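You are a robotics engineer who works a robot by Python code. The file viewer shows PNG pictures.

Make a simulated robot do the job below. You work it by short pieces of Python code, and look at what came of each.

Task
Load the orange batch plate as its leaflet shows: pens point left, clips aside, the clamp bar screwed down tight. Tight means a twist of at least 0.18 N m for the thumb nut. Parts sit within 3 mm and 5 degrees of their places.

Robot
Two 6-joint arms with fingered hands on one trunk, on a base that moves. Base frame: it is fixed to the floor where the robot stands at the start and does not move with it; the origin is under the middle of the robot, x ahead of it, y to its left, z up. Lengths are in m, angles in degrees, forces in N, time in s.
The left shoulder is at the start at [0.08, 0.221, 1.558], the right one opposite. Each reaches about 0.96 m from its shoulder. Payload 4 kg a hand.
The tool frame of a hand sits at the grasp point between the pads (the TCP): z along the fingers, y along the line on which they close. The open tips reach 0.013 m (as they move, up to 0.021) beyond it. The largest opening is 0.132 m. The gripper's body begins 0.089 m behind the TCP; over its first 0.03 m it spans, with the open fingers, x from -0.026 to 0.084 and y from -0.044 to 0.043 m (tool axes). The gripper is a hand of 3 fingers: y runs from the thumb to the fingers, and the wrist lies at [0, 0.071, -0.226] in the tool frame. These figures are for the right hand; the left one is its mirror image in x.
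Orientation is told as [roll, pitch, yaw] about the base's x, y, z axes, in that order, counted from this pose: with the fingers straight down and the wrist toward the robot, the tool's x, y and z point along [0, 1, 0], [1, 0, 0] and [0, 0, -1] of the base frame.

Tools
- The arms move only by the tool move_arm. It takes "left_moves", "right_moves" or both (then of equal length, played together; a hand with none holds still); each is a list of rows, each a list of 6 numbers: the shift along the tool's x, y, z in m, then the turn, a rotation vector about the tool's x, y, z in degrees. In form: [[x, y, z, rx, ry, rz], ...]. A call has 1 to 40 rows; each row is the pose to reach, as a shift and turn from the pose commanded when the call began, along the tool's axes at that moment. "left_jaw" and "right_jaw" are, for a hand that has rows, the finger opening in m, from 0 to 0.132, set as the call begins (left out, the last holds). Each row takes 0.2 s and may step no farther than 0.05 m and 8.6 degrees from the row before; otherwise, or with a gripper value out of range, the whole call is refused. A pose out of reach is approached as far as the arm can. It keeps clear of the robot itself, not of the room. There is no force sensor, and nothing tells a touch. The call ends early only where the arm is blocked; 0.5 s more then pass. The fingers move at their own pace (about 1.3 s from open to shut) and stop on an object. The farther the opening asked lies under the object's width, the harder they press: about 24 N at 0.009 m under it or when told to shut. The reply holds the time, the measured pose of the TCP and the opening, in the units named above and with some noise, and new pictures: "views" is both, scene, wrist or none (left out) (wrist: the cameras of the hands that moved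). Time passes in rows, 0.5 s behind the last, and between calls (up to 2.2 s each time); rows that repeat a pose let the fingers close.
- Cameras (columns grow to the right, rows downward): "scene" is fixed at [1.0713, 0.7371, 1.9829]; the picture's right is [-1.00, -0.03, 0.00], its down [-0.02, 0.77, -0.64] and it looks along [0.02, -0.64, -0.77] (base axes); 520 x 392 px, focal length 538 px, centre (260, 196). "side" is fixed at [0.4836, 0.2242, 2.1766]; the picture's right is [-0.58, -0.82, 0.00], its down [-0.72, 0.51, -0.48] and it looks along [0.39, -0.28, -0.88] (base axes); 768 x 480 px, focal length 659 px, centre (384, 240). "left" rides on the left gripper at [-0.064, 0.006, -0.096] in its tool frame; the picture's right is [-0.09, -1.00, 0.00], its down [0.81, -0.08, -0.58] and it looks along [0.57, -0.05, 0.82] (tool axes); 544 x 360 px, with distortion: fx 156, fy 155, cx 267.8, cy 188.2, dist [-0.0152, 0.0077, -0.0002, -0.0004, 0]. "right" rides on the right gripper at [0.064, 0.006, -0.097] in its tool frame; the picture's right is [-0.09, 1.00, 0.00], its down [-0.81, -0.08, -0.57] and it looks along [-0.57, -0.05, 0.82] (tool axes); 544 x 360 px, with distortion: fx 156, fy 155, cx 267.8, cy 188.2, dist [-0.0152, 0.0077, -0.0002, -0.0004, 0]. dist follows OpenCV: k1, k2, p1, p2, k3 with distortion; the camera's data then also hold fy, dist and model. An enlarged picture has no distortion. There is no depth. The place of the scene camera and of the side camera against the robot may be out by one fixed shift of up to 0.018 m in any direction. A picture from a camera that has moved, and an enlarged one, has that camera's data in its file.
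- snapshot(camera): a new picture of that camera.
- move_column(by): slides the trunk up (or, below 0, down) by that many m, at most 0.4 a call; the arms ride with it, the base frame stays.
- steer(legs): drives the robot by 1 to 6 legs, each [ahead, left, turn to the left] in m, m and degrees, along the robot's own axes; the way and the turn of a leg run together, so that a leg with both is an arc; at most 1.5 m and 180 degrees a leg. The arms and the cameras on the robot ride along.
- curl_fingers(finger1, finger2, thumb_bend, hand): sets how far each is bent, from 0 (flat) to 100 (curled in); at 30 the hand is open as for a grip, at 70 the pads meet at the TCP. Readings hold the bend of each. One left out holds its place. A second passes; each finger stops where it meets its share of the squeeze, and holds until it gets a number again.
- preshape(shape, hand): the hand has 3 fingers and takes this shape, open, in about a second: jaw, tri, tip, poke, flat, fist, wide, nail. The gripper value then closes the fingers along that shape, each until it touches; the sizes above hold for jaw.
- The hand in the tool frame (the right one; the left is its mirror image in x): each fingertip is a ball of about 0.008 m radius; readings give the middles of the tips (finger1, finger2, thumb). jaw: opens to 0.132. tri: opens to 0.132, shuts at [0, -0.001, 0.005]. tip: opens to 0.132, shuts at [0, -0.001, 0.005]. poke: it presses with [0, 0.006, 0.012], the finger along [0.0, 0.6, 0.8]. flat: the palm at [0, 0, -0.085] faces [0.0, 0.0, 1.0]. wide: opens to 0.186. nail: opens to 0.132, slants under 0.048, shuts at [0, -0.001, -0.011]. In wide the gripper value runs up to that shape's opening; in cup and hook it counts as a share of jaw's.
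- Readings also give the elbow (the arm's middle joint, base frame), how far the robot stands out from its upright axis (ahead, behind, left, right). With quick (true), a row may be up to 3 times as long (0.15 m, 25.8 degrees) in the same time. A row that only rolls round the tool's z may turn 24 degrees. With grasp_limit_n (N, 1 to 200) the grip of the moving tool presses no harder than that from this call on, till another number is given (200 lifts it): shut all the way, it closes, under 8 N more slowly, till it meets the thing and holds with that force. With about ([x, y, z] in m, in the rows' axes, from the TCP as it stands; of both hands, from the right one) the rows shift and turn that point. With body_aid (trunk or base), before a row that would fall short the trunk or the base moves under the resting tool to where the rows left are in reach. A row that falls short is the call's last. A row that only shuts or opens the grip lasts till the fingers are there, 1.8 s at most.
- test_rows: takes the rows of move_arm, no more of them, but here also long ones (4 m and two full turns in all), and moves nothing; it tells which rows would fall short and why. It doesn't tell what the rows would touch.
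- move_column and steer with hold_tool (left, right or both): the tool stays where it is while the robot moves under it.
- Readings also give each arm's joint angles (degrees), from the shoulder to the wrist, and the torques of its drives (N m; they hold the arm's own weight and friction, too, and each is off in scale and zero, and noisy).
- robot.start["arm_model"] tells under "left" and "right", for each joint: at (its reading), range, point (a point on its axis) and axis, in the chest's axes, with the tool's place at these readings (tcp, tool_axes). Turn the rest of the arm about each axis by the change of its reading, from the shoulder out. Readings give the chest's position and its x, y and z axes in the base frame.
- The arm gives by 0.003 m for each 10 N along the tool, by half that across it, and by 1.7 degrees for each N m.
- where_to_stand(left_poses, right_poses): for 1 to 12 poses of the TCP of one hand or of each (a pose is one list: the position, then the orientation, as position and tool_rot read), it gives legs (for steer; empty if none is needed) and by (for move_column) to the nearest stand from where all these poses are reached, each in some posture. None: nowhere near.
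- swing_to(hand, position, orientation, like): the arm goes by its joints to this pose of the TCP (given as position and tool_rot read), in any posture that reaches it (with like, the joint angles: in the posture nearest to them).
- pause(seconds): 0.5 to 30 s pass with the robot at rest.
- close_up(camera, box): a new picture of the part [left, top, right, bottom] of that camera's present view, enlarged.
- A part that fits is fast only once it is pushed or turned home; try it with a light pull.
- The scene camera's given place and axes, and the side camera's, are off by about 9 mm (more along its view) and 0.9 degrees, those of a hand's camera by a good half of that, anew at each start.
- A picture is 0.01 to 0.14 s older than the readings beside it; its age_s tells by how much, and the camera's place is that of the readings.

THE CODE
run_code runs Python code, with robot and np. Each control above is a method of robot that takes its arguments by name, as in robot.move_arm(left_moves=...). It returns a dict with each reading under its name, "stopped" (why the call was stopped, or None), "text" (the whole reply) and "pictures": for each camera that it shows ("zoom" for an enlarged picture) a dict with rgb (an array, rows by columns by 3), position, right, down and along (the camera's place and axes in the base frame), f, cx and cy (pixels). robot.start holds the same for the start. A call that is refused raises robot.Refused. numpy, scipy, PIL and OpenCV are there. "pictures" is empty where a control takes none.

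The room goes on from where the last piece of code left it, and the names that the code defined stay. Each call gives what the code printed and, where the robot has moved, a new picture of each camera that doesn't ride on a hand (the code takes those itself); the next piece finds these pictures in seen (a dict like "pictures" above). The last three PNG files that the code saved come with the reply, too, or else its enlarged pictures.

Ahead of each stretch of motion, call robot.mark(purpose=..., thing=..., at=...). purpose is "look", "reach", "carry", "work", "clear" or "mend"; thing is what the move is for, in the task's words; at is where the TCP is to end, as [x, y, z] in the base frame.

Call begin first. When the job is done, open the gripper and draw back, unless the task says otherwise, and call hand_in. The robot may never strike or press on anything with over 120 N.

Request:
begin()

```text
The code runs in /workdir/runs/start0.
time_s: 0.0
left_position: [0.5584, 0.6821, 1.2244]
left_tool_rot: [-0.2, 0.1, 0.1]
left_grip_width: 0.1321
left_shape: jaw
left_bend: [30.0, 30.0, 30.0]
left_fingertips: [[-0.012, 0.0741, 0.0049], [0.0116, 0.0739, 0.0049], [0.0003, -0.0752, 0.0032]]
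left_joint angles: [40.2, 78.7, 0.0, 6.2, -27.1, -114.8, -45.0]
left_joint torques: [2.37, 27.57, -1.76, 5.04, -0.16, -0.3, -0.34]
left_elbow: [0.3662, 0.464, 1.5211]
right_position: [0.6003, -0.2196, 0.9424]
right_tool_rot: [-0.1, 0.1, 0.1]
right_grip_width: 0.1318
right_shape: jaw
right_bend: [30.0, 30.0, 30.0]
right_fingertips: [[0.0114, 0.0737, 0.0048], [-0.0122, 0.074, 0.0047], [-0.0002, -0.0753, 0.0032]]
right_joint angles: [0.0, 38.8, 0.0, 37.3, 0.0, -115.9, 0.0]
right_joint torques: [-0.37, 20.39, -0.25, 7.35, 0.17, -0.71, -0.13]
right_elbow: [0.3448, -0.2226, 1.2918]
trunk travel left (down, up): [-0.811, 0.029]
robot x, y, heading: [0.0004, 0.0013, 0.1]
stands out: [0.726, 0.29, 0.738, 0.29]
chest position: [0.0063, 0.0029, 1.558]
chest axes: [[1.0, 0.0, -0.0036], [0.0, 1.0, -0.0014], [0.0036, 0.0014, 1.0]]
at 0 s; pictures: scene, side
```

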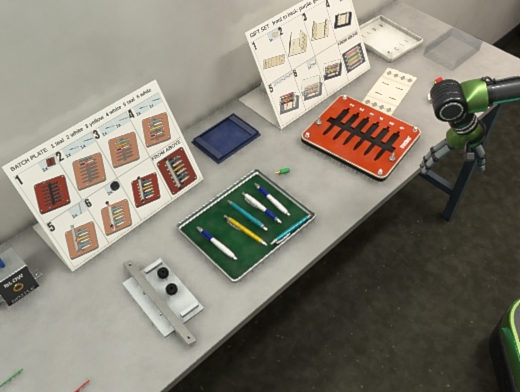

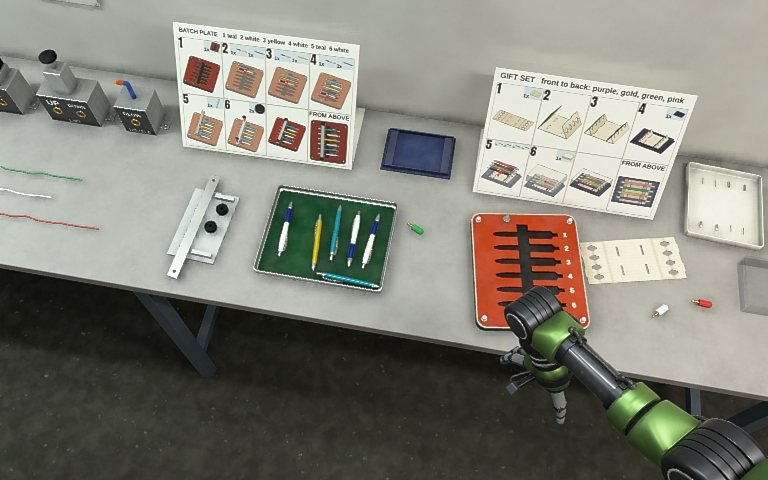

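```python
import numpy as np, cv2
from PIL import Image
print(robot.start.keys())
for k,v in robot.start['pictures'].items():
    print(k,{a:b for a,b in v.items() if a!='rgb'})
print(robot.start['arm_model'])
def cu(cam,box,name):
    r=robot.close_up(camera=cam,box=box)
    p=r['pictures']['zoom']
    Image.fromarray(p['rgb']).save(name)
    print(name,p['rgb'].shape,{a:b for a,b in p.items() if a!='rgb'})
    return p
z1=cu('side',[165,15,370,175],'a.png')
z2=cu('side',[455,200,615,340],'b.png')
z3=cu('side',[245,175,415,300],'c.png')
```

```text
dict_keys(['stopped', 'text', 'time_s', 'left_position', 'left_tool_rot', 'left_grip_width', 'left_shape', 'left_bend', 'left_fingertips', 'left_joint angles', 'left_joint torques', 'left_elbow', 'right_position', 'right_tool_rot', 'right_grip_width', 'right_shape', 'right_bend', 'right_fingertips', 'right_joint angles', 'right_joint torques', 'right_elbow', 'trunk travel left (down, up)', 'robot x, y, heading', 'stands out', 'chest position', 'chest axes', 'pictures', 'arm_model'])
scene {'position': array([1.0713, 0.7371, 1.9829]), 'right': array([-0.9996, -0.0288,  0.    ]), 'down': array([-0.022 ,  0.7655, -0.6431]), 'along': array([ 0.0185, -0.6428, -0.7658]), 'f': 538.5, 'cx': 260.0, 'cy': 196.0, 'age_s': 0.044}
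right {'position': array([ 0.6065, -0.1558,  1.0382]), 'right': array([ 9.958e-01, -9.170e-02, -5.000e-04]), 'down': array([-0.0746, -0.8138,  0.5762]), 'along': array([-0.0532, -0.5737, -0.8173]), 'f': 156.0, 'cx': 267.8, 'cy': 188.2, 'fy': 155.0, 'dist': array([-0.0152,  0.0077, -0.0002, -0.0004,  0.    ]), 'model': 'radial', 'age_s': 0.034}
left {'position': array([0.5638, 0.6188, 1.3206]), 'right': array([-9.955e-01, -9.460e-02,  9.000e-04]), 'down': array([-0.0769,  0.8155,  0.5737]), 'along': array([-0.055 ,  0.571 , -0.8191]), 'f': 156.0, 'cx': 267.8, 'cy': 188.2, 'fy': 155.0, 'dist': array([-0.0152,  0.0077, -0.0002, -0.0004,  0.    ]), 'model': 'radial', 'age_s': 0.036}
side {'position': array([0.4836, 0.2242, 2.1766]), 'right': array([-0.5794, -0.8151,  0.    ]), 'down': array([-0.7159,  0.5089, -0.478 ]), 'along': array([ 0.3896, -0.2769, -0.8784]), 'f': 659.4, 'cx': 384.0, 'cy': 240.0, 'age_s': 0.026}
{'left': {'at': [40.15, 78.69, 0.0, 6.15, -27.08, -114.76, -45.01], 'range': [[-107.0, 107.0], [-66.0, 124.0], [0.0, 0.0], [2.0, 147.0], [-164.0, 164.0], [-115.0, 115.0], [-172.0, 172.0]], 'point': [[0.074, 0.2186, 0.1043], [0.0744, 0.2187, 0.0007], [0.1588, 0.2899, -0.021], [0.3613, 0.4607, -0.0343], [0.4421, 0.5288, -0.0815], [0.6192, 0.6782, -0.1016], [0.5746, 0.6783, -0.1555]], 'axis': [[-0.0036, -0.0014, 1.0], [0.6448, -0.7643, 0.0013], [0.0, 0.0, 0.0], [0.6448, -0.7643, 0.0013], [-0.7615, -0.6423, 0.0863], [0.5445, -0.7063, -0.4524], [0.6381, -0.0012, 0.7699]], 'slides': [False, False, False, False, False, False, False], 'tcp': [0.5499, 0.6786, -0.3276], 'tool_axes': [[0.0, 1.0, 0.0016], [1.0, 0.0, 0.0061], [0.0061, 0.0016, -1.0]]}, 'right': {'at': [0.04, 38.76, 0.0, 37.3, -0.01, -115.93, -0.05], 'range': [[-107.0, 107.0], [-66.0, 124.0], [0.0, 0.0], [2.0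, 147.0], [-164.0, 164.0], [-115.0, 115.0], [-172.0, 172.0]], 'point': [[0.074, -0.2231, 0.1037], [0.0744, -0.223, 0.0001], [0.1451, -0.2229, -0.0874], [0.3397, -0.2228, -0.2676], [0.437, -0.2228, -0.3304], [0.663, -0.2228, -0.3856], [0.6183, -0.2227, -0.4395]], 'axis': [[0.0036, 0.0014, -1.0], [-0.0007, -1.0, -0.0014], [0.0, 0.0, 0.0], [-0.0007, -1.0, -0.0014], [0.9714, -0.0004, -0.2374], [-0.0006, -1.0, -0.0011], [-0.6382, 0.0013, -0.7699]], 'slides': [False, False, False, False, False, False, False], 'tcp': [0.5936, -0.2225, -0.6117], 'tool_axes': [[0.0, 1.0, 0.0017], [1.0, 0.0, 0.0059], [0.0059, 0.0017, -1.0]]}}
a.png (480, 768, 3) {'position': array([0.4836, 0.2242, 2.1766]), 'right': array([-0.5794, -0.8151,  0.    ]), 'down': array([-0.7159,  0.5089, -0.478 ]), 'along': array([ 0.3896, -0.2769, -0.8784]), 'f': 1978.2, 'cx': 733.5, 'cy': 675.0, 'age_s': 0.026}
b.png (480, 768, 3) {'position': array([0.4836, 0.2242, 2.1766]), 'right': array([-0.5794, -0.8151,  0.    ]), 'down': array([-0.7159,  0.5089, -0.478 ]), 'along': array([ 0.3896, -0.2769, -0.8784]), 'f': 2260.8, 'cx': -133.7, 'cy': 137.1, 'age_s': 0.026}
c.png (480, 768, 3) {'position': array([0.4836, 0.2242, 2.1766]), 'right': array([-0.5794, -0.8151,  0.    ]), 'down': array([-0.7159,  0.5089, -0.478 ]), 'along': array([ 0.3896, -0.2769, -0.8784]), 'f': 2532.1, 'cx': 591.4, 'cy': 249.6, 'age_s': 0.026}
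at 0 s; pictures: a.png, b.png, c.png
```

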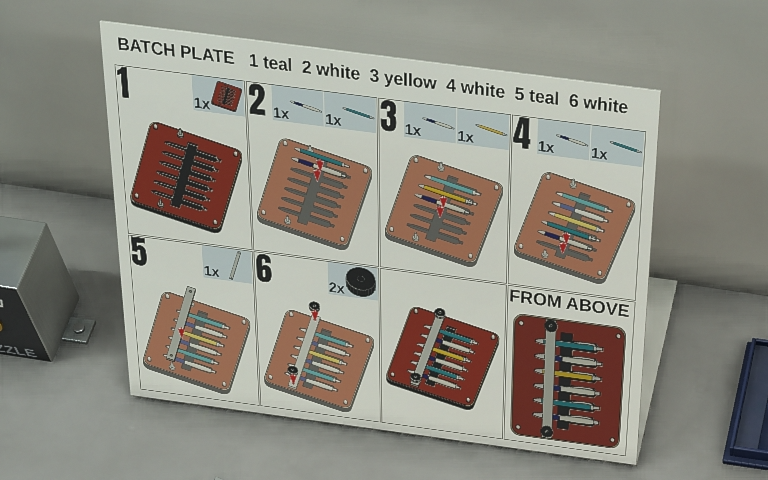

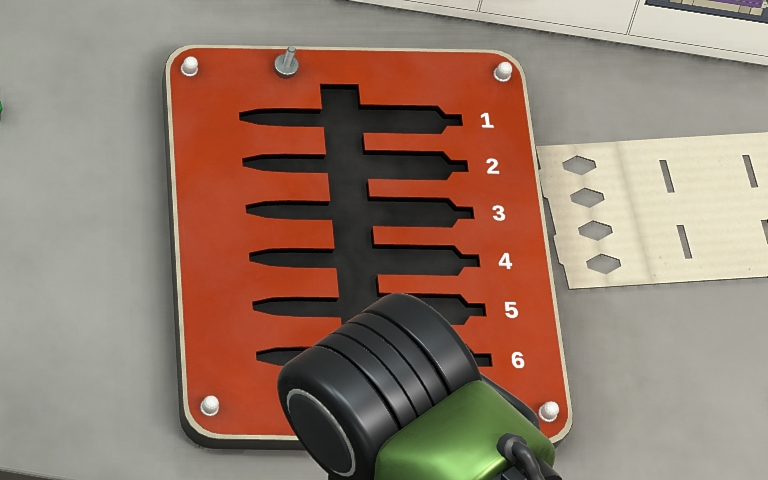

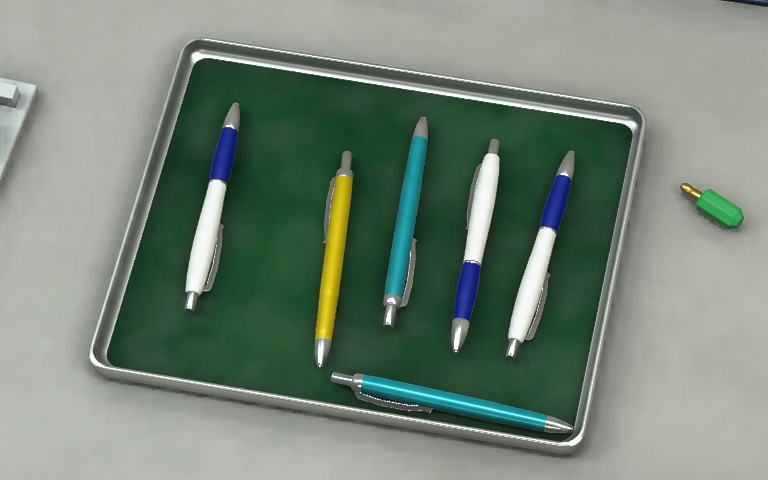

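```python
z=cu('side',[295,105,365,170],'a.png')
z=cu('side',[178,95,280,160],'b.png')
z=cu('side',[218,40,360,115],'c.png')
```

```text
a.png (480, 768, 3) {'position': array([0.4836, 0.2242, 2.1766]), 'right': array([-0.5794, -0.8151,  0.    ]), 'down': array([-0.7159,  0.5089, -0.478 ]), 'along': array([ 0.3896, -0.2769, -0.8784]), 'f': 4869.4, 'cx': 782.8, 'cy': 996.9, 'age_s': 0.026}
b.png (480, 768, 3) {'position': array([0.4836, 0.2242, 2.1766]), 'right': array([-0.5794, -0.8151,  0.    ]), 'down': array([-0.7159,  0.5089, -0.478 ]), 'along': array([ 0.3896, -0.2769, -0.8784]), 'f': 4869.4, 'cx': 1528.6, 'cy': 1070.8, 'age_s': 0.026}
c.png (480, 768, 3) {'position': array([0.4836, 0.2242, 2.1766]), 'right': array([-0.5794, -0.8151,  0.    ]), 'down': array([-0.7159,  0.5089, -0.478 ]), 'along': array([ 0.3896, -0.2769, -0.8784]), 'f': 3566.3, 'cx': 897.8, 'cy': 1118.9, 'age_s': 0.026}
at 0 s; pictures: a.png, b.png, c.png
```

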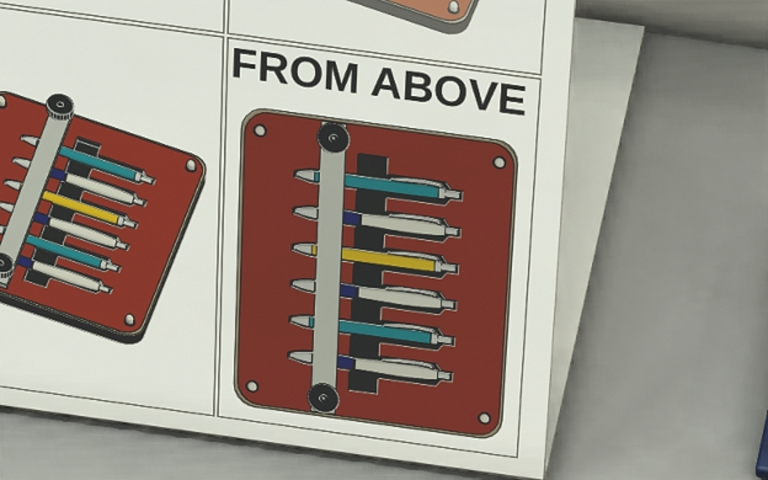

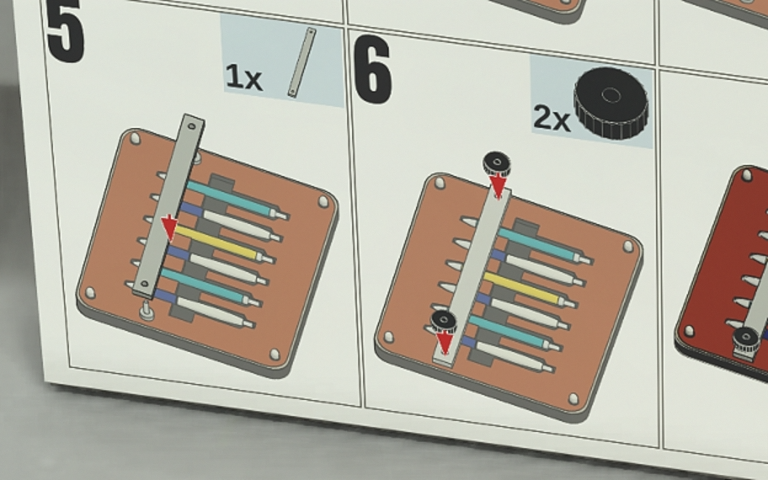

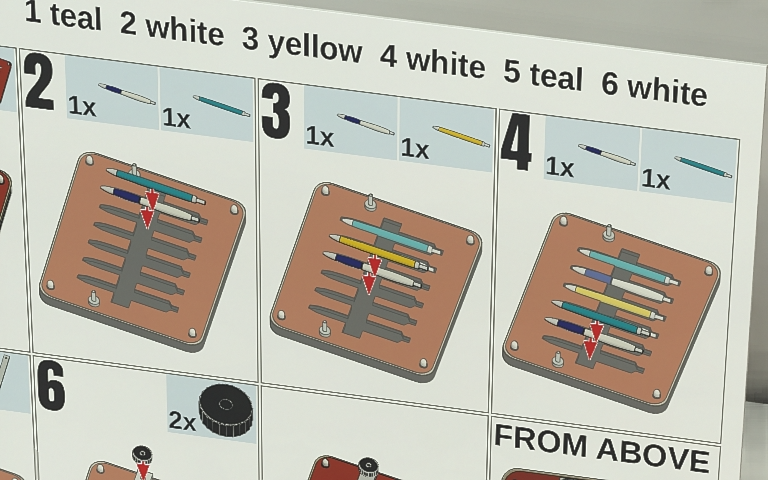

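```python
zb_side=cu('side',[140,170,270,285],'a.png')
zb_sc=cu('scene',[105,245,235,355],'b.png')
zp_sc=cu('scene',[295,85,430,190],'c.png')
```

```text
a.png (480, 768, 3) {'position': array([0.4836, 0.2242, 2.1766]), 'right': array([-0.5794, -0.8151,  0.    ]), 'down': array([-0.7159,  0.5089, -0.478 ]), 'along': array([ 0.3896, -0.2769, -0.8784]), 'f': 2752.3, 'cx': 1131.1, 'cy': 292.2, 'age_s': 0.026}
b.png (392, 520, 3) {'position': array([1.0713, 0.7371, 1.9829]), 'right': array([-0.9996, -0.0288,  0.    ]), 'down': array([-0.022 ,  0.7655, -0.6431]), 'along': array([ 0.0185, -0.6428, -0.7658]), 'f': 1919.0, 'cx': 580.7, 'cy': -174.6, 'age_s': 0.044}
c.png (392, 520, 3) {'position': array([1.0713, 0.7371, 1.9829]), 'right': array([-0.9996, -0.0288,  0.    ]), 'down': array([-0.022 ,  0.7655, -0.6431]), 'along': array([ 0.0185, -0.6428, -0.7658]), 'f': 2010.4, 'cx': -122.7, 'cy': 414.4, 'age_s': 0.044}
at 0 s; pictures: a.png, b.png, c.png
```

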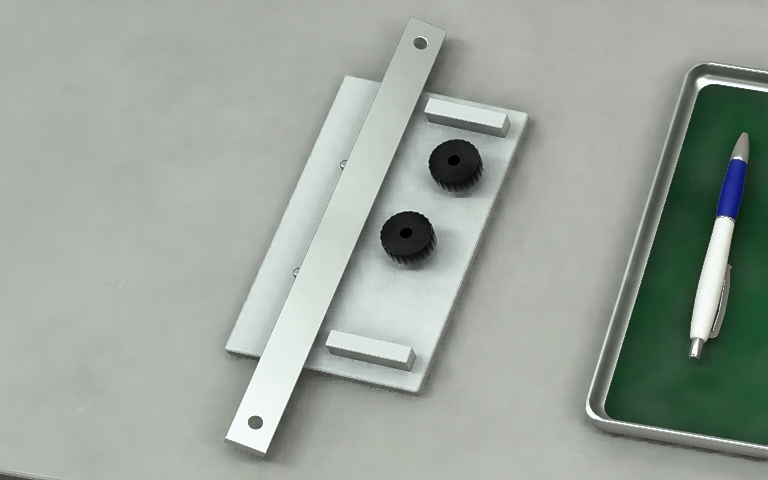

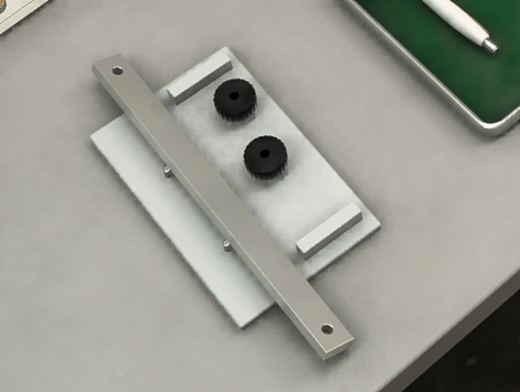

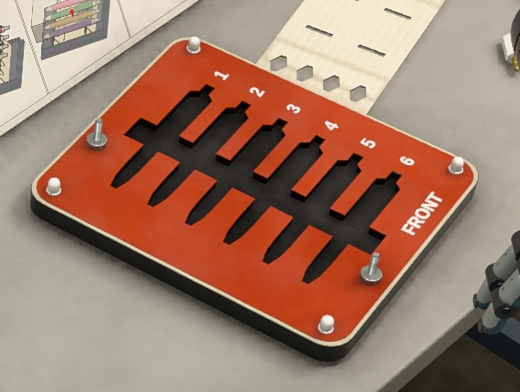

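```python
def ray(p,u,v):
    if 'dist' in p:
        K=np.array([[p['f'],0,p['cx']],[0,p['fy'],p['cy']],[0,0,1]])
        x,y=cv2.undistortPoints(np.array([[[u,v]]],float),K,np.array(p['dist'],float))[0,0]
    else:
        x=(u-p['cx'])/p['f'];y=(v-p['cy'])/p['f']
    d=np.array(p['right'])*x+np.array(p['down'])*y+np.array(p['along'])
    return np.array(p['position'],float),d/np.linalg.norm(d)
def onz(p,u,v,z):
    o,d=ray(p,u,v);return o+d*(z-o[2])/d[2]
def tri(*obs):
    A=np.zeros((3,3));b=np.zeros(3);rs=[ray(*o) for o in obs]
    for o,d in rs:
        M=np.eye(3)-np.outer(d,d);A+=M;b+=M@o
    X=np.linalg.solve(A,b)
    return X,[np.linalg.norm(np.cross(X-o,d)) for o,d in rs]
def proj(p,X):
    X=np.asarray(X,float)-p['position']
    x=X@p['right'];y=X@p['down'];z=X@p['along']
    x=x/z;y=y/z
    if 'dist' in p:
        k1,k2,p1,p2,k3=p['dist'];r2=x*x+y*y;s=1+k1*r2+k2*r2*r2
        x,y=x*s+2*p1*x*y+p2*(r2+2*x*x),y*s+p1*(r2+2*y*y)+2*p2*x*y
        return np.array([p['cx']+p['f']*x,p['cy']+p['fy']*y]).T
    return np.array([p['cx']+p['f']*x,p['cy']+p['f']*y]).T
np.set_printoptions(precision=4,suppress=True,linewidth=150)
for n,a,b in [('hole far',(420,43),(118,70)),('hole near',(255,422),(327,329)),('nutA',(453,160),(234,96)),('nutB',(405,232),(265,154)),('base c',(346,75),(90,135)),('base c2',(531,114),(225,46)),('base c3',(419,391),(381,223)),('base c4',(225,349),(242,326))]:
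    print(n,*tri((zb_side,*a),(zb_sc,*b)))
for n,a,b in [('pinFL',(190,62),(54,182)),('pinFR',(504,68),(194,41)),('pinNL',(209,402),(326,320)),('pinNR',(549,408),(457,161)),('stud',(291,48),(98,121)),('tip1',(240,116),(113,186)),('tip5',(253,305),(265,261))]:
    print(n,*tri((z2,*a),(zp_sc,*b)))
zt_sc=cu('scene',[170,160,330,290],'a.png')
zz=cu('scene',[405,85,510,200],'b.png')
zz2=cu('side',[480,320,600,440],'c.png')
```

```text
hole far [1.3973 0.055  0.911 ] [np.float64(0.001753469369735586), np.float64(0.0017534693697358696)]
hole near [1.2384 0.2347 0.9147] [np.float64(0.002079396356604193), np.float64(0.002079396356603976)]
nutA [1.3161 0.0772 0.9178] [np.float64(0.001441777636391794), np.float64(0.0014417776363916663)]
nutB [1.2904 0.1196 0.919 ] [np.float64(0.001942963563040645), np.float64(0.001942963563040749)]
base c [1.4104 0.0971 0.8991] [np.float64(0.0022505096080381996), np.float64(0.0022505096080378574)]
base c2 [1.3325 0.0251 0.8959] [np.float64(0.0008606852825625797), np.float64(0.0008606852825624937)]
base c3 [1.2142 0.157  0.9012] [np.float64(0.0012974492502003403), np.float64(0.0012974492502002334)]
base c4 [1.292  0.2285 0.9033] [np.float64(0.002510111928181081), np.float64(0.002510111928181255)]
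pinFL [ 0.966  -0.3735  0.9304] [np.float64(0.005834509558012897), np.float64(0.005834509558012742)]
pinFR [ 0.8475 -0.5348  0.9335] [np.float64(0.008526717640041566), np.float64(0.008526717640041568)]
pinNL [ 0.7778 -0.2333  0.9348] [np.float64(0.00598206333123176), np.float64(0.005982063331231638)]
pinNR [ 0.6601 -0.3933  0.9396] [np.float64(0.008299514155489858), np.float64(0.00829951415549005)]
stud [ 0.9316 -0.4257  0.9454] [np.float64(0.006372218886887868), np.float64(0.006372218886887846)]
tip1 [ 0.9202 -0.3784  0.9224] [np.float64(0.006371438390736681), np.float64(0.006371438390737027)]
tip5 [ 0.8132 -0.2985  0.9263] [np.float64(0.00624820872354118), np.float64(0.006248208723541187)]
a.png (392, 520, 3) {'position': array([1.0713, 0.7371, 1.9829]), 'right': array([-0.9996, -0.0288,  0.    ]), 'down': array([-0.022 ,  0.7655, -0.6431]), 'along': array([ 0.0185, -0.6428, -0.7658]), 'f': 1623.8, 'cx': 290.2, 'cy': 108.6, 'age_s': 0.044}
b.png (392, 520, 3) {'position': array([1.0713, 0.7371, 1.9829]), 'right': array([-0.9996, -0.0288,  0.    ]), 'down': array([-0.022 ,  0.7655, -0.6431]), 'along': array([ 0.0185, -0.6428, -0.7658]), 'f': 1835.6, 'cx': -366.3, 'cy': 378.4, 'age_s': 0.044}
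c.png (480, 768, 3) {'position': array([0.4836, 0.2242, 2.1766]), 'right': array([-0.5794, -0.8151,  0.    ]), 'down': array([-0.7159,  0.5089, -0.478 ]), 'along': array([ 0.3896, -0.2769, -0.8784]), 'f': 2637.6, 'cx': -240.0, 'cy': -320.0, 'age_s': 0.026}
at 0 s; pictures: a.png, b.png, c.png
```

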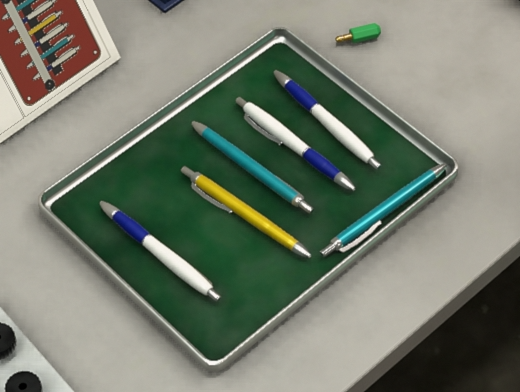

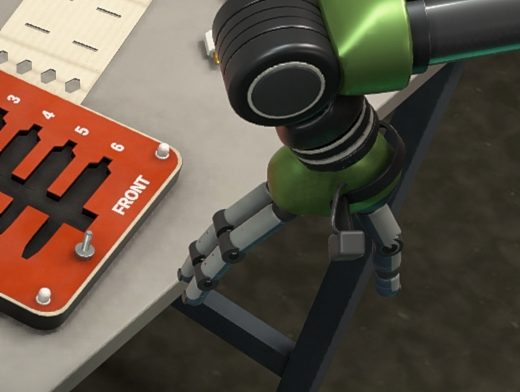

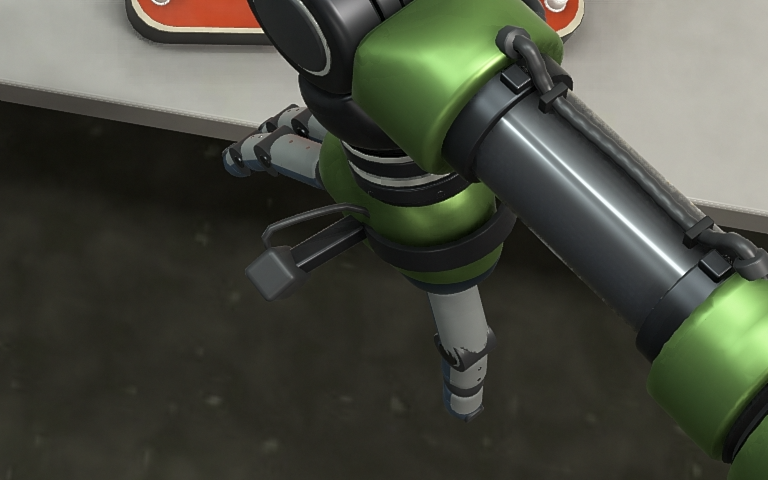

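```python
S=robot.start['pictures']
pr0=robot.snapshot(camera='right')['pictures']['right']
pl0=robot.snapshot(camera='left')['pictures']['left']
def save(p,name,k=2):
    im=p['rgb'] if isinstance(p,dict) else p
    Image.fromarray(cv2.resize(im,None,fx=k,fy=k,interpolation=cv2.INTER_CUBIC)).save(name)
save(pr0,'a.png');save(pl0,'b.png')
for uv in [(0,265),(250,305),(500,350),(767,393)]: print('edge side',onz(S['side'],*uv,0.895))
for uv in [(168,391),(300,275),(420,172)]: print('edge scene',onz(S['scene'],*uv,0.895))
pens_px={'w1':((236,104),(190,309),(101,203),(218,298)),'y':((320,366),(347,153),(310,256),(183,169)),'t1':((423,118),(388,324),(193,123),(311,209)),'w2':((456,351),(494,141),(354,189),(237,100)),'w3':((572,152),(511,356),(275,72),(378,166)),'t2':((572,430),(333,377),(446,167),(322,252))}
for n,(a,b,c,d) in pens_px.items():
    T,e=tri((z3,*a),(zt_sc,*c));B,e2=tri((z3,*b),(zt_sc,*d))
    print(n,T,B,np.linalg.norm(T-B),np.degrees(np.arctan2(*(T-B)[[1,0]])),e[0],e2[0])
```

```text
edge side [1.4841 0.5345 0.895 ]
edge side [1.0884 0.1396 0.895 ]
edge side [ 0.7086 -0.2244  0.895 ]
edge side [ 0.3372 -0.5949  0.895 ]
edge scene [1.2688 0.3442 0.895 ]
edge scene [0.9967 0.0634 0.895 ]
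edge scene [ 0.6617 -0.2746  0.895 ]
w1 [ 1.251  -0.0633  0.902 ] [1.1483 0.0298 0.9051] 0.13861056583442835 -42.16586409353046 0.0003218243700362717 0.0006150273893255804
y [ 1.076  -0.0113  0.9058] [ 1.1848 -0.0989  0.9033] 0.1396919683372763 141.1669870797793 0.001457492645065161 0.0013089644099167587
t1 [ 1.1794 -0.1487  0.9034] [ 1.0757 -0.0566  0.9073] 0.13866847554076953 -41.61166707509007 0.0017737117002476128 0.0019995141436085187
w2 [ 1.0403 -0.0788  0.9063] [ 1.1422 -0.1741  0.9045] 0.13953842186564175 136.93424431122023 0.0022886848608201426 0.0025215364199460796
w3 [ 1.1101 -0.2074  0.9042] [ 1.0199 -0.1022  0.9074] 0.13856660592668904 -49.38871810458234 0.002865492294300665 0.0028442582278369304
t2 [ 0.9631 -0.1038  0.9066] [ 1.0659 -0.0137  0.9074] 0.13670080766438178 -138.78178931839926 0.002428297117368941 0.0021648183038370595
at 0 s; pictures: a.png, b.png
```

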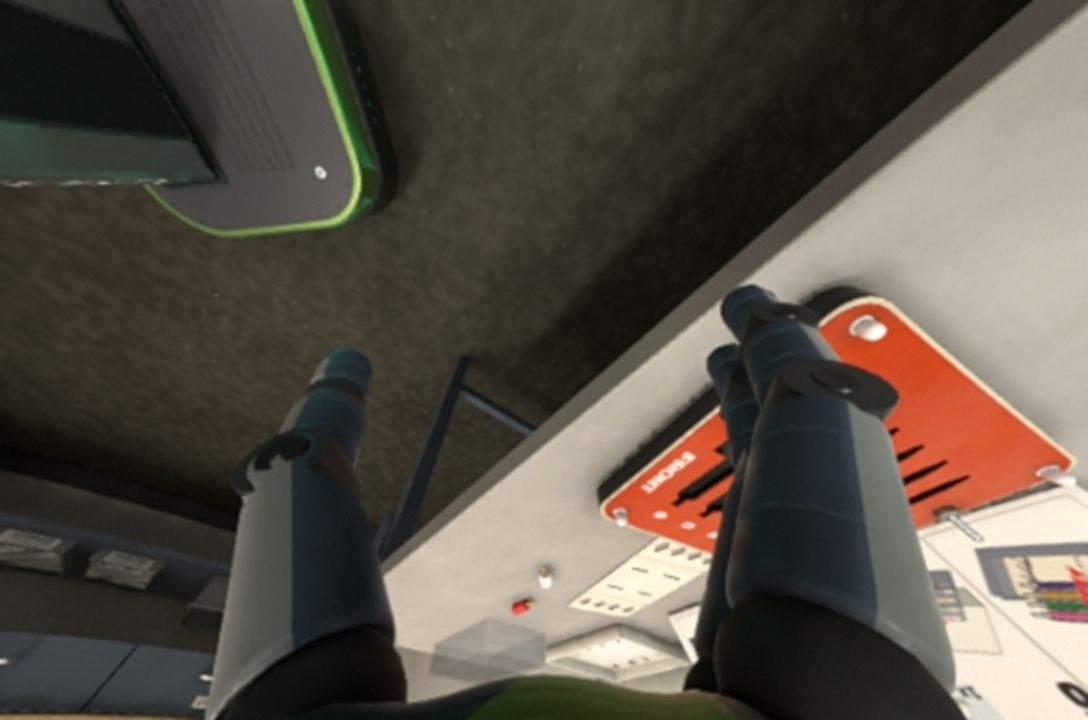

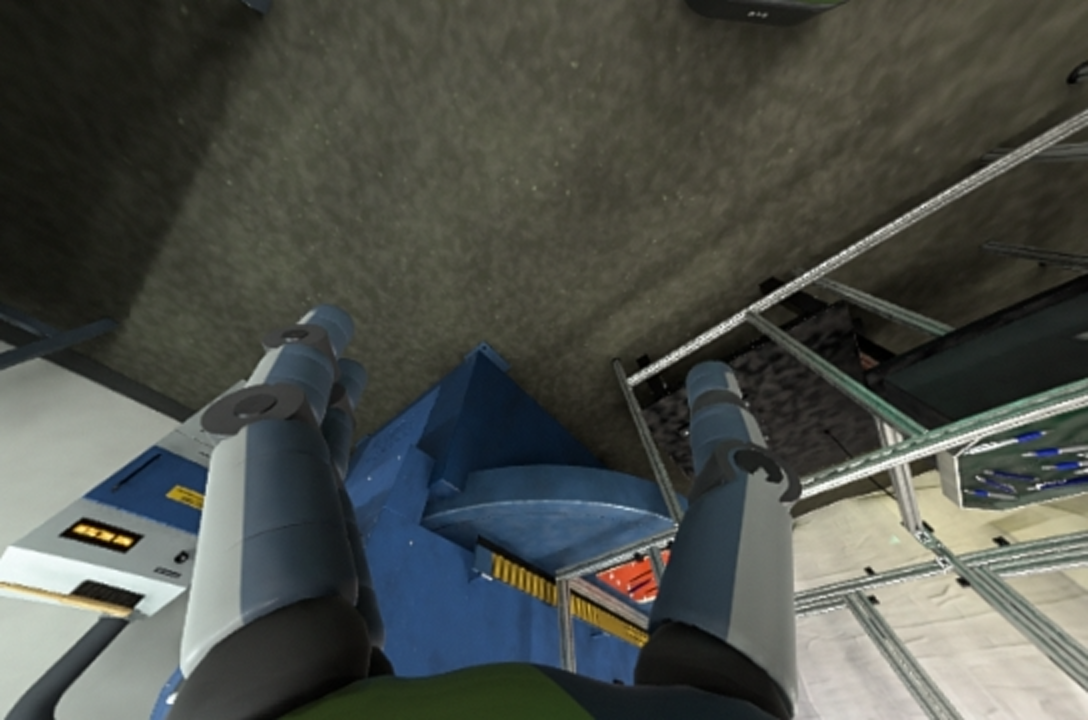

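```python
from scipy.spatial.transform import Rotation as Rot
from scipy.optimize import least_squares
AM=robot.start['arm_model']
R0=np.array([[0,1,0],[1,0,0],[0,0,-1.]]).T
def rpy2R(r): return Rot.from_euler('xyz',r,degrees=True).as_matrix()@R0
def R2rpy(R): return Rot.from_matrix(R@R0.T).as_euler('xyz',degrees=True)
IDX=[0,1,3,4,5,6]
def rod(a,t):
    K=np.array([[0,-a[2],a[1]],[a[2],0,-a[0]],[-a[1],a[0],0]])
    return np.eye(3)+np.sin(t)*K+(1-np.cos(t))*K@K
MOD={}
for h in ('left','right'):
    m=AM[h]
    ax=np.array(m['axis'],float);ax[IDX]/=np.linalg.norm(ax[IDX],axis=1)[:,None]
    U,_,Vt=np.linalg.svd(np.array(m['tool_axes']).T)
    MOD[h]=dict(at=np.array(m['at']),pt=np.array(m['point']),ax=ax,tcp=np.array(m['tcp']),R=U@Vt,rng=np.array(m['range']))
def fk(h,q,full=False):
    m=MOD[h];R=np.eye(3);t=np.zeros(3);P=[];A=[]
    for i in IDX:
        P.append(R@m['pt'][i]+t);A.append(R@m['ax'][i])
        Ri=rod(m['ax'][i],np.radians(q[i]-m['at'][i]));ti=m['pt'][i]-Ri@m['pt'][i]
        t=R@ti+t;R=R@Ri
    p=R@m['tcp']+t;Rt=R@m['R']
    return (p,Rt,np.array(P),np.array(A)) if full else (p,Rt)
def ik(h,p,R,q0,it=60,lim=True):
    q=np.array(q0,float);rng=MOD[h]['rng']
    for k in range(it):
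        pc,Rc,P,A=fk(h,q,True)
        e=np.r_[p-pc,0.3*Rot.from_matrix(R@Rc.T).as_rotvec()]
        if np.linalg.norm(e)<1e-5:break
        J=np.vstack([np.cross(A,pc-P).T,0.3*A.T])
        dq=np.linalg.solve(J.T@J+1e-6*np.eye(6),J.T@e)
        s=np.abs(dq).max()
        if s>0.3:dq*=0.3/s
        q[IDX]+=np.degrees(dq)
        if lim:q=np.clip(q,rng[:,0],rng[:,1])
    return q,np.linalg.norm(e)
def margin(h,q):
    r=MOD[h]['rng'];return np.minimum(q-r[:,0],r[:,1]-q)[IDX].min()
# yaw sweep, chest frame
for dz in (-0.65,-0.45):
  for pos in ([0.55,-0.55],[0.55,-0.22],[0.55,0.13]):
    print('pos',pos,dz)
    q=np.array(MOD['right']['at'])
    p=np.array([*pos,dz]);out={}
    q,e=ik('right',p,rpy2R([0,0,0]),q,lim=False)
    for sg in (1,-1):
        qq=q.copy()
        for y in range(0,181,10):
            qq,e=ik('right',p,rpy2R([0,0,sg*y]),qq,lim=False)
            if y%30==0: out[sg*y]=(qq.round(0),round(e,4))
    for y in sorted(out):print('  ',y,*out[y])
```

```text
pos [0.55, -0.55] -0.65
   -180 [ 39.  25.   0.  55.  31. -51. 127.] 0.0
   -150 [ 41.  32.   0.  43.  41. -66.  94.] 0.0
   -120 [ 42.  41.   0.  26.  39. -80.  67.] 0.0038
   -90 [ 40.  43.   0.  25.  28. -96.  46.] 0.0314
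   -60 [  37.   44.    0.   25.   14. -107.   22.] 0.0491
   -30 [  34.   45.    0.   25.   -3. -110.   -4.] 0.0537
   0 [  31.   44.    0.   25.  -19. -104.  -29.] 0.045
   30 [ 29.  43.   0.  25. -32. -92. -53.] 0.0238
   60 [ 28.  41.   0.  27. -42. -74. -73.] 0.0
   90 [  28.   29.    0.   48.  -40.  -62. -104.] 0.0
   120 [  31.   23.    0.   57.  -25.  -47. -139.] 0.0
   150 [  35.   22.    0.   59.    5.  -41. -188.] 0.0
   180 [  39.   25.    0.   55.   31.  -51. -233.] 0.0
pos [0.55, -0.22] -0.65
   -180 [ -0.   4.   0.  83.  -0. -47. 180.] 0.0
   -150 [  5.   6.   0.  81.  26. -55. 136.] 0.0
   -120 [  8.  10.   0.  75.  38. -73. 105.] 0.0
   -90 [  8.  17.   0.  67.  39. -90.  80.] 0.0
   -60 [   7.   23.    0.   57.   32. -104.   55.] 0.0
   -30 [   4.   28.    0.   48.   18. -113.   28.] 0.0
   0 [  -0.   31.    0.   45.    0. -116.    0.] 0.0
   30 [  -4.   28.    0.   48.  -18. -113.  -28.] 0.0
   60 [  -7.   23.    0.   57.  -32. -105.  -54.] 0.0
   90 [ -9.  17.   0.  66. -39. -91. -79.] 0.0
   120 [  -8.   10.    0.   75.  -39.  -73. -104.] 0.0
   150 [  -5.    6.    0.   81.  -27.  -56. -136.] 0.0
   180 [  -0.    4.    0.   83.   -0.  -47. -180.] 0.0
pos [0.55, 0.13] -0.65
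   -180 [-41.  63.   0. -25. 284. -26. -71.] 0.0
   -150 [-38.  65.   0. -30. 226.  -7. -40.] 0.0
   -120 [-34.  64.   0. -28.  91. -17.  68.] 0.0
   -90 [-31.  61.   0. -18.  63. -39.  71.] 0.0
   -60 [-30.  55.   0.  -3.  46. -62.  64.] 0.0048
   -30 [-31.  44.   0.  25.  33. -91.  54.] 0.0348
   0 [ -33.   45.    0.   25.   19. -104.   31.] 0.0568
   30 [ -36.   45.    0.   25.    4. -110.    6.] 0.0663
   60 [ -39.   45.    0.   25.  -13. -108.  -20.] 0.0625
   90 [-42.  44.   0.  25. -27. -97. -45.] 0.0456
   120 [-43.  43.   0.  25. -38. -81. -66.] 0.0186
   150 [-43.  37.   0.  33. -43. -65. -90.] 0.0
   180 [ -41.   28.    0.   49.  -33.  -50. -123.] 0.0
pos [0.55, -0.55] -0.45
   -180 [ 39.  25.   0.  89.  24. -81. 144.] 0.0
   -150 [ 41.  29.   0.  81.  37. -94. 117.] 0.0
   -120 [  41.   35.    0.   71.   42. -110.   92.] 0.0
   -90 [  40.   41.    0.   60.   36. -124.   65.] 0.0
   -60 [  37.   46.    0.   51.   20. -133.   32.] 0.0
   -30 [  34.   48.    0.   48.   -4. -136.   -6.] 0.0
   0 [  31.   45.    0.   53.  -26. -131.  -43.] 0.0
   30 [  29.   40.    0.   63.  -39. -120.  -74.] 0.0
   60 [  28.   33.    0.   74.  -42. -105. -100.] 0.0
   90 [  28.   28.    0.   84.  -35.  -90. -125.] 0.0
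   120 [  31.   24.    0.   90.  -19.  -78. -153.] 0.0
   150 [  35.   23.    0.   92.    3.  -75. -185.] 0.0
   180 [  39.   25.    0.   89.   24.  -81. -216.] 0.0
pos [0.55, -0.22] -0.45
   -180 [ -0.   8.   0. 112.  -0. -81. 180.] 0.0
   -150 [  5.  10.   0. 110.  21. -86. 150.] 0.0
   -120 [  8.  14.   0. 105.  37. -99. 125.] 0.0
   -90 [   8.   19.    0.   97.   44. -115.  102.] 0.0
   -60 [   7.   24.    0.   90.   43. -131.   78.] 0.0
   -30 [   3.   27.    0.   84.   30. -145.   46.] 0.0
   0 [  -0.   28.    0.   82.    0. -151.    0.] 0.0
   30 [  -4.   27.    0.   84.  -30. -145.  -45.] 0.0
   60 [  -7.   24.    0.   90.  -43. -132.  -77.] 0.0
   90 [  -9.   19.    0.   97.  -45. -115. -102.] 0.0
   120 [  -8.   14.    0.  105.  -37.  -99. -124.] 0.0
   150 [  -5.   10.    0.  110.  -22.  -86. -150.] 0.0
   180 [  -0.    8.    0.  112.   -0.  -81. -180.] 0.0
pos [0.55, 0.13] -0.45
   -180 [-41.  27.   0.  85. -25. -80. 218.] 0.0
   -150 [-37.  25.   0.  88.  -5. -73. 187.] 0.0
   -120 [-34.  26.   0.  87.  17. -76. 155.] 0.0
   -90 [-31.  30.   0.  80.  34. -87. 126.] 0.0
   -60 [ -30.   35.    0.   70.   41. -102.  100.] 0.0
   -30 [ -31.   42.    0.   58.   39. -117.   74.] 0.0
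   0 [ -33.   48.    0.   47.   26. -128.   43.] 0.0
   30 [ -36.   52.    0.   40.    5. -132.    8.] 0.0
   60 [ -39.   50.    0.   43.  -17. -130.  -28.] 0.0
   90 [ -42.   45.    0.   53.  -35. -122.  -61.] 0.0
   120 [ -43.   38.    0.   65.  -41. -109.  -89.] 0.0
   150 [ -43.   32.    0.   76.  -38.  -94. -115.] 0.0
   180 [ -41.   27.    0.   85.  -25.  -80. -142.] 0.0
at 0 s; pictures: none, as the robot has not moved
```

```python
Z={}
Z['p1']=cu('side',[465,205,593,285],'a.png')
Z['p2']=cu('scene',[298,100,385,165],'b.png')
Z['p3']=cu('scene',[340,120,427,185],'c.png')
for k,n in (('p2','b.png'),('p3','c.png')): save(Z[k],n,2)
save(Z['p1'],'a.png',1.5)
```

```text
a.png (480, 768, 3) {'position': array([0.4836, 0.2242, 2.1766]), 'right': array([-0.5794, -0.8151,  0.    ]), 'down': array([-0.7159,  0.5089, -0.478 ]), 'along': array([ 0.3896, -0.2769, -0.8784]), 'f': 3956.4, 'cx': -486.0, 'cy': 210.0, 'age_s': 0.026}
b.png (392, 520, 3) {'position': array([1.0713, 0.7371, 1.9829]), 'right': array([-0.9996, -0.0288,  0.    ]), 'down': array([-0.022 ,  0.7655, -0.6431]), 'along': array([ 0.0185, -0.6428, -0.7658]), 'f': 3218.7, 'cx': -227.1, 'cy': 575.5, 'age_s': 0.044}
c.png (392, 520, 3) {'position': array([1.0713, 0.7371, 1.9829]), 'right': array([-0.9996, -0.0288,  0.    ]), 'down': array([-0.022 ,  0.7655, -0.6431]), 'along': array([ 0.0185, -0.6428, -0.7658]), 'f': 3218.7, 'cx': -478.2, 'cy': 456.0, 'age_s': 0.044}
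at 0 s; pictures: b.png, c.png, a.png
```

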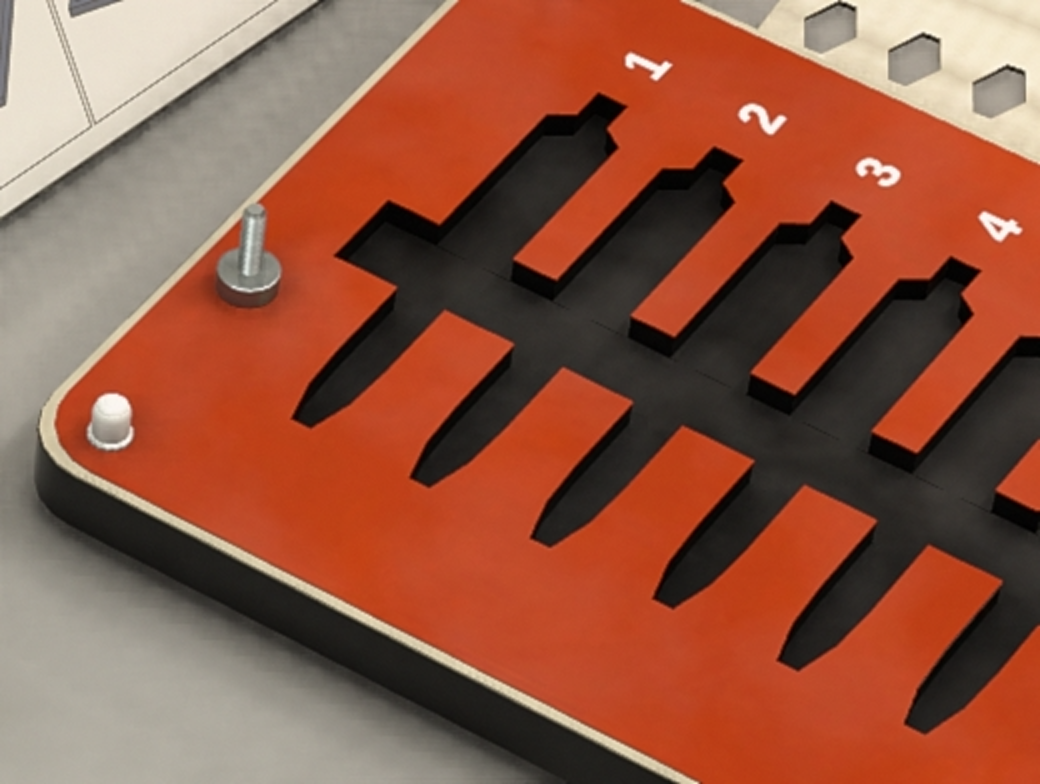

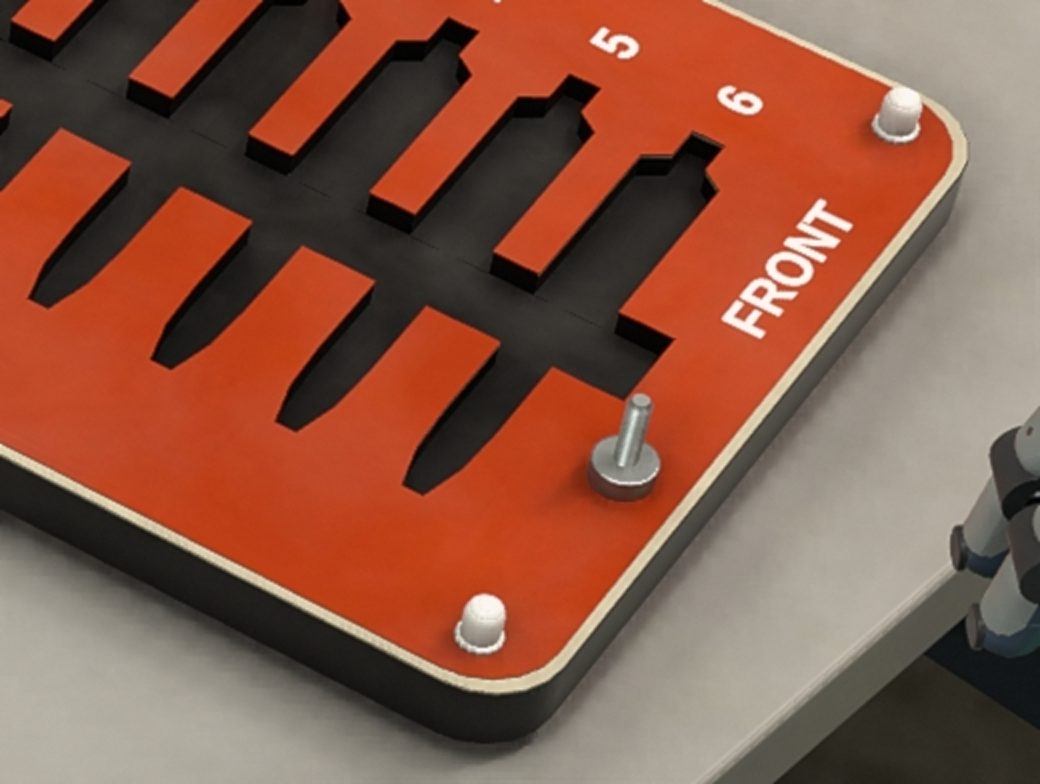

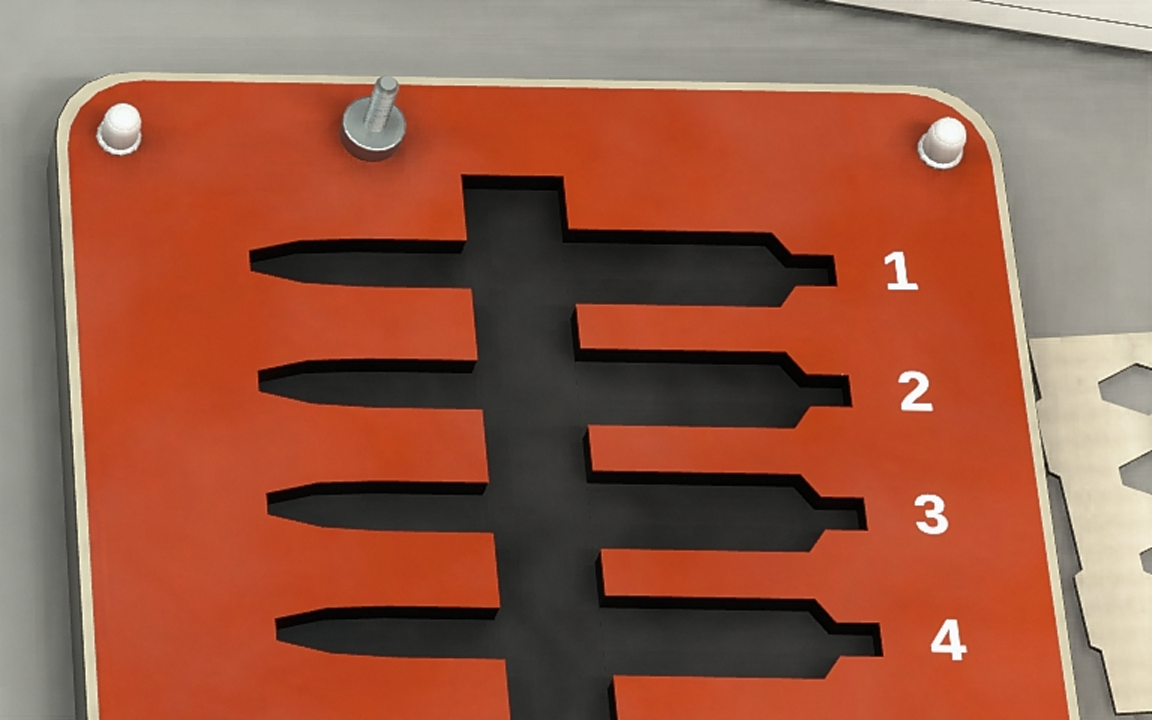

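```python
Z['n1']=cu('scene',[125,252,212,317],'a.png');save(Z['n1'],'a.png',2)
Z['t2a']=cu('scene',[245,190,332,255],'b.png');save(Z['t2a'],'b.png',2)
Z['t2b']=cu('side',[285,220,413,300],'c.png');save(Z['t2b'],'c.png',1.5)
```

```text
a.png (392, 520, 3) {'position': array([1.0713, 0.7371, 1.9829]), 'right': array([-0.9996, -0.0288,  0.    ]), 'down': array([-0.022 ,  0.7655, -0.6431]), 'along': array([ 0.0185, -0.6428, -0.7658]), 'f': 3218.7, 'cx': 806.9, 'cy': -333.0, 'age_s': 0.044}
b.png (392, 520, 3) {'position': array([1.0713, 0.7371, 1.9829]), 'right': array([-0.9996, -0.0288,  0.    ]), 'down': array([-0.022 ,  0.7655, -0.6431]), 'along': array([ 0.0185, -0.6428, -0.7658]), 'f': 3218.7, 'cx': 89.7, 'cy': 37.6, 'age_s': 0.044}
c.png (480, 768, 3) {'position': array([0.4836, 0.2242, 2.1766]), 'right': array([-0.5794, -0.8151,  0.    ]), 'down': array([-0.7159,  0.5089, -0.478 ]), 'along': array([ 0.3896, -0.2769, -0.8784]), 'f': 3956.4, 'cx': 594.0, 'cy': 120.0, 'age_s': 0.026}
at 0 s; pictures: a.png, b.png, c.png
```

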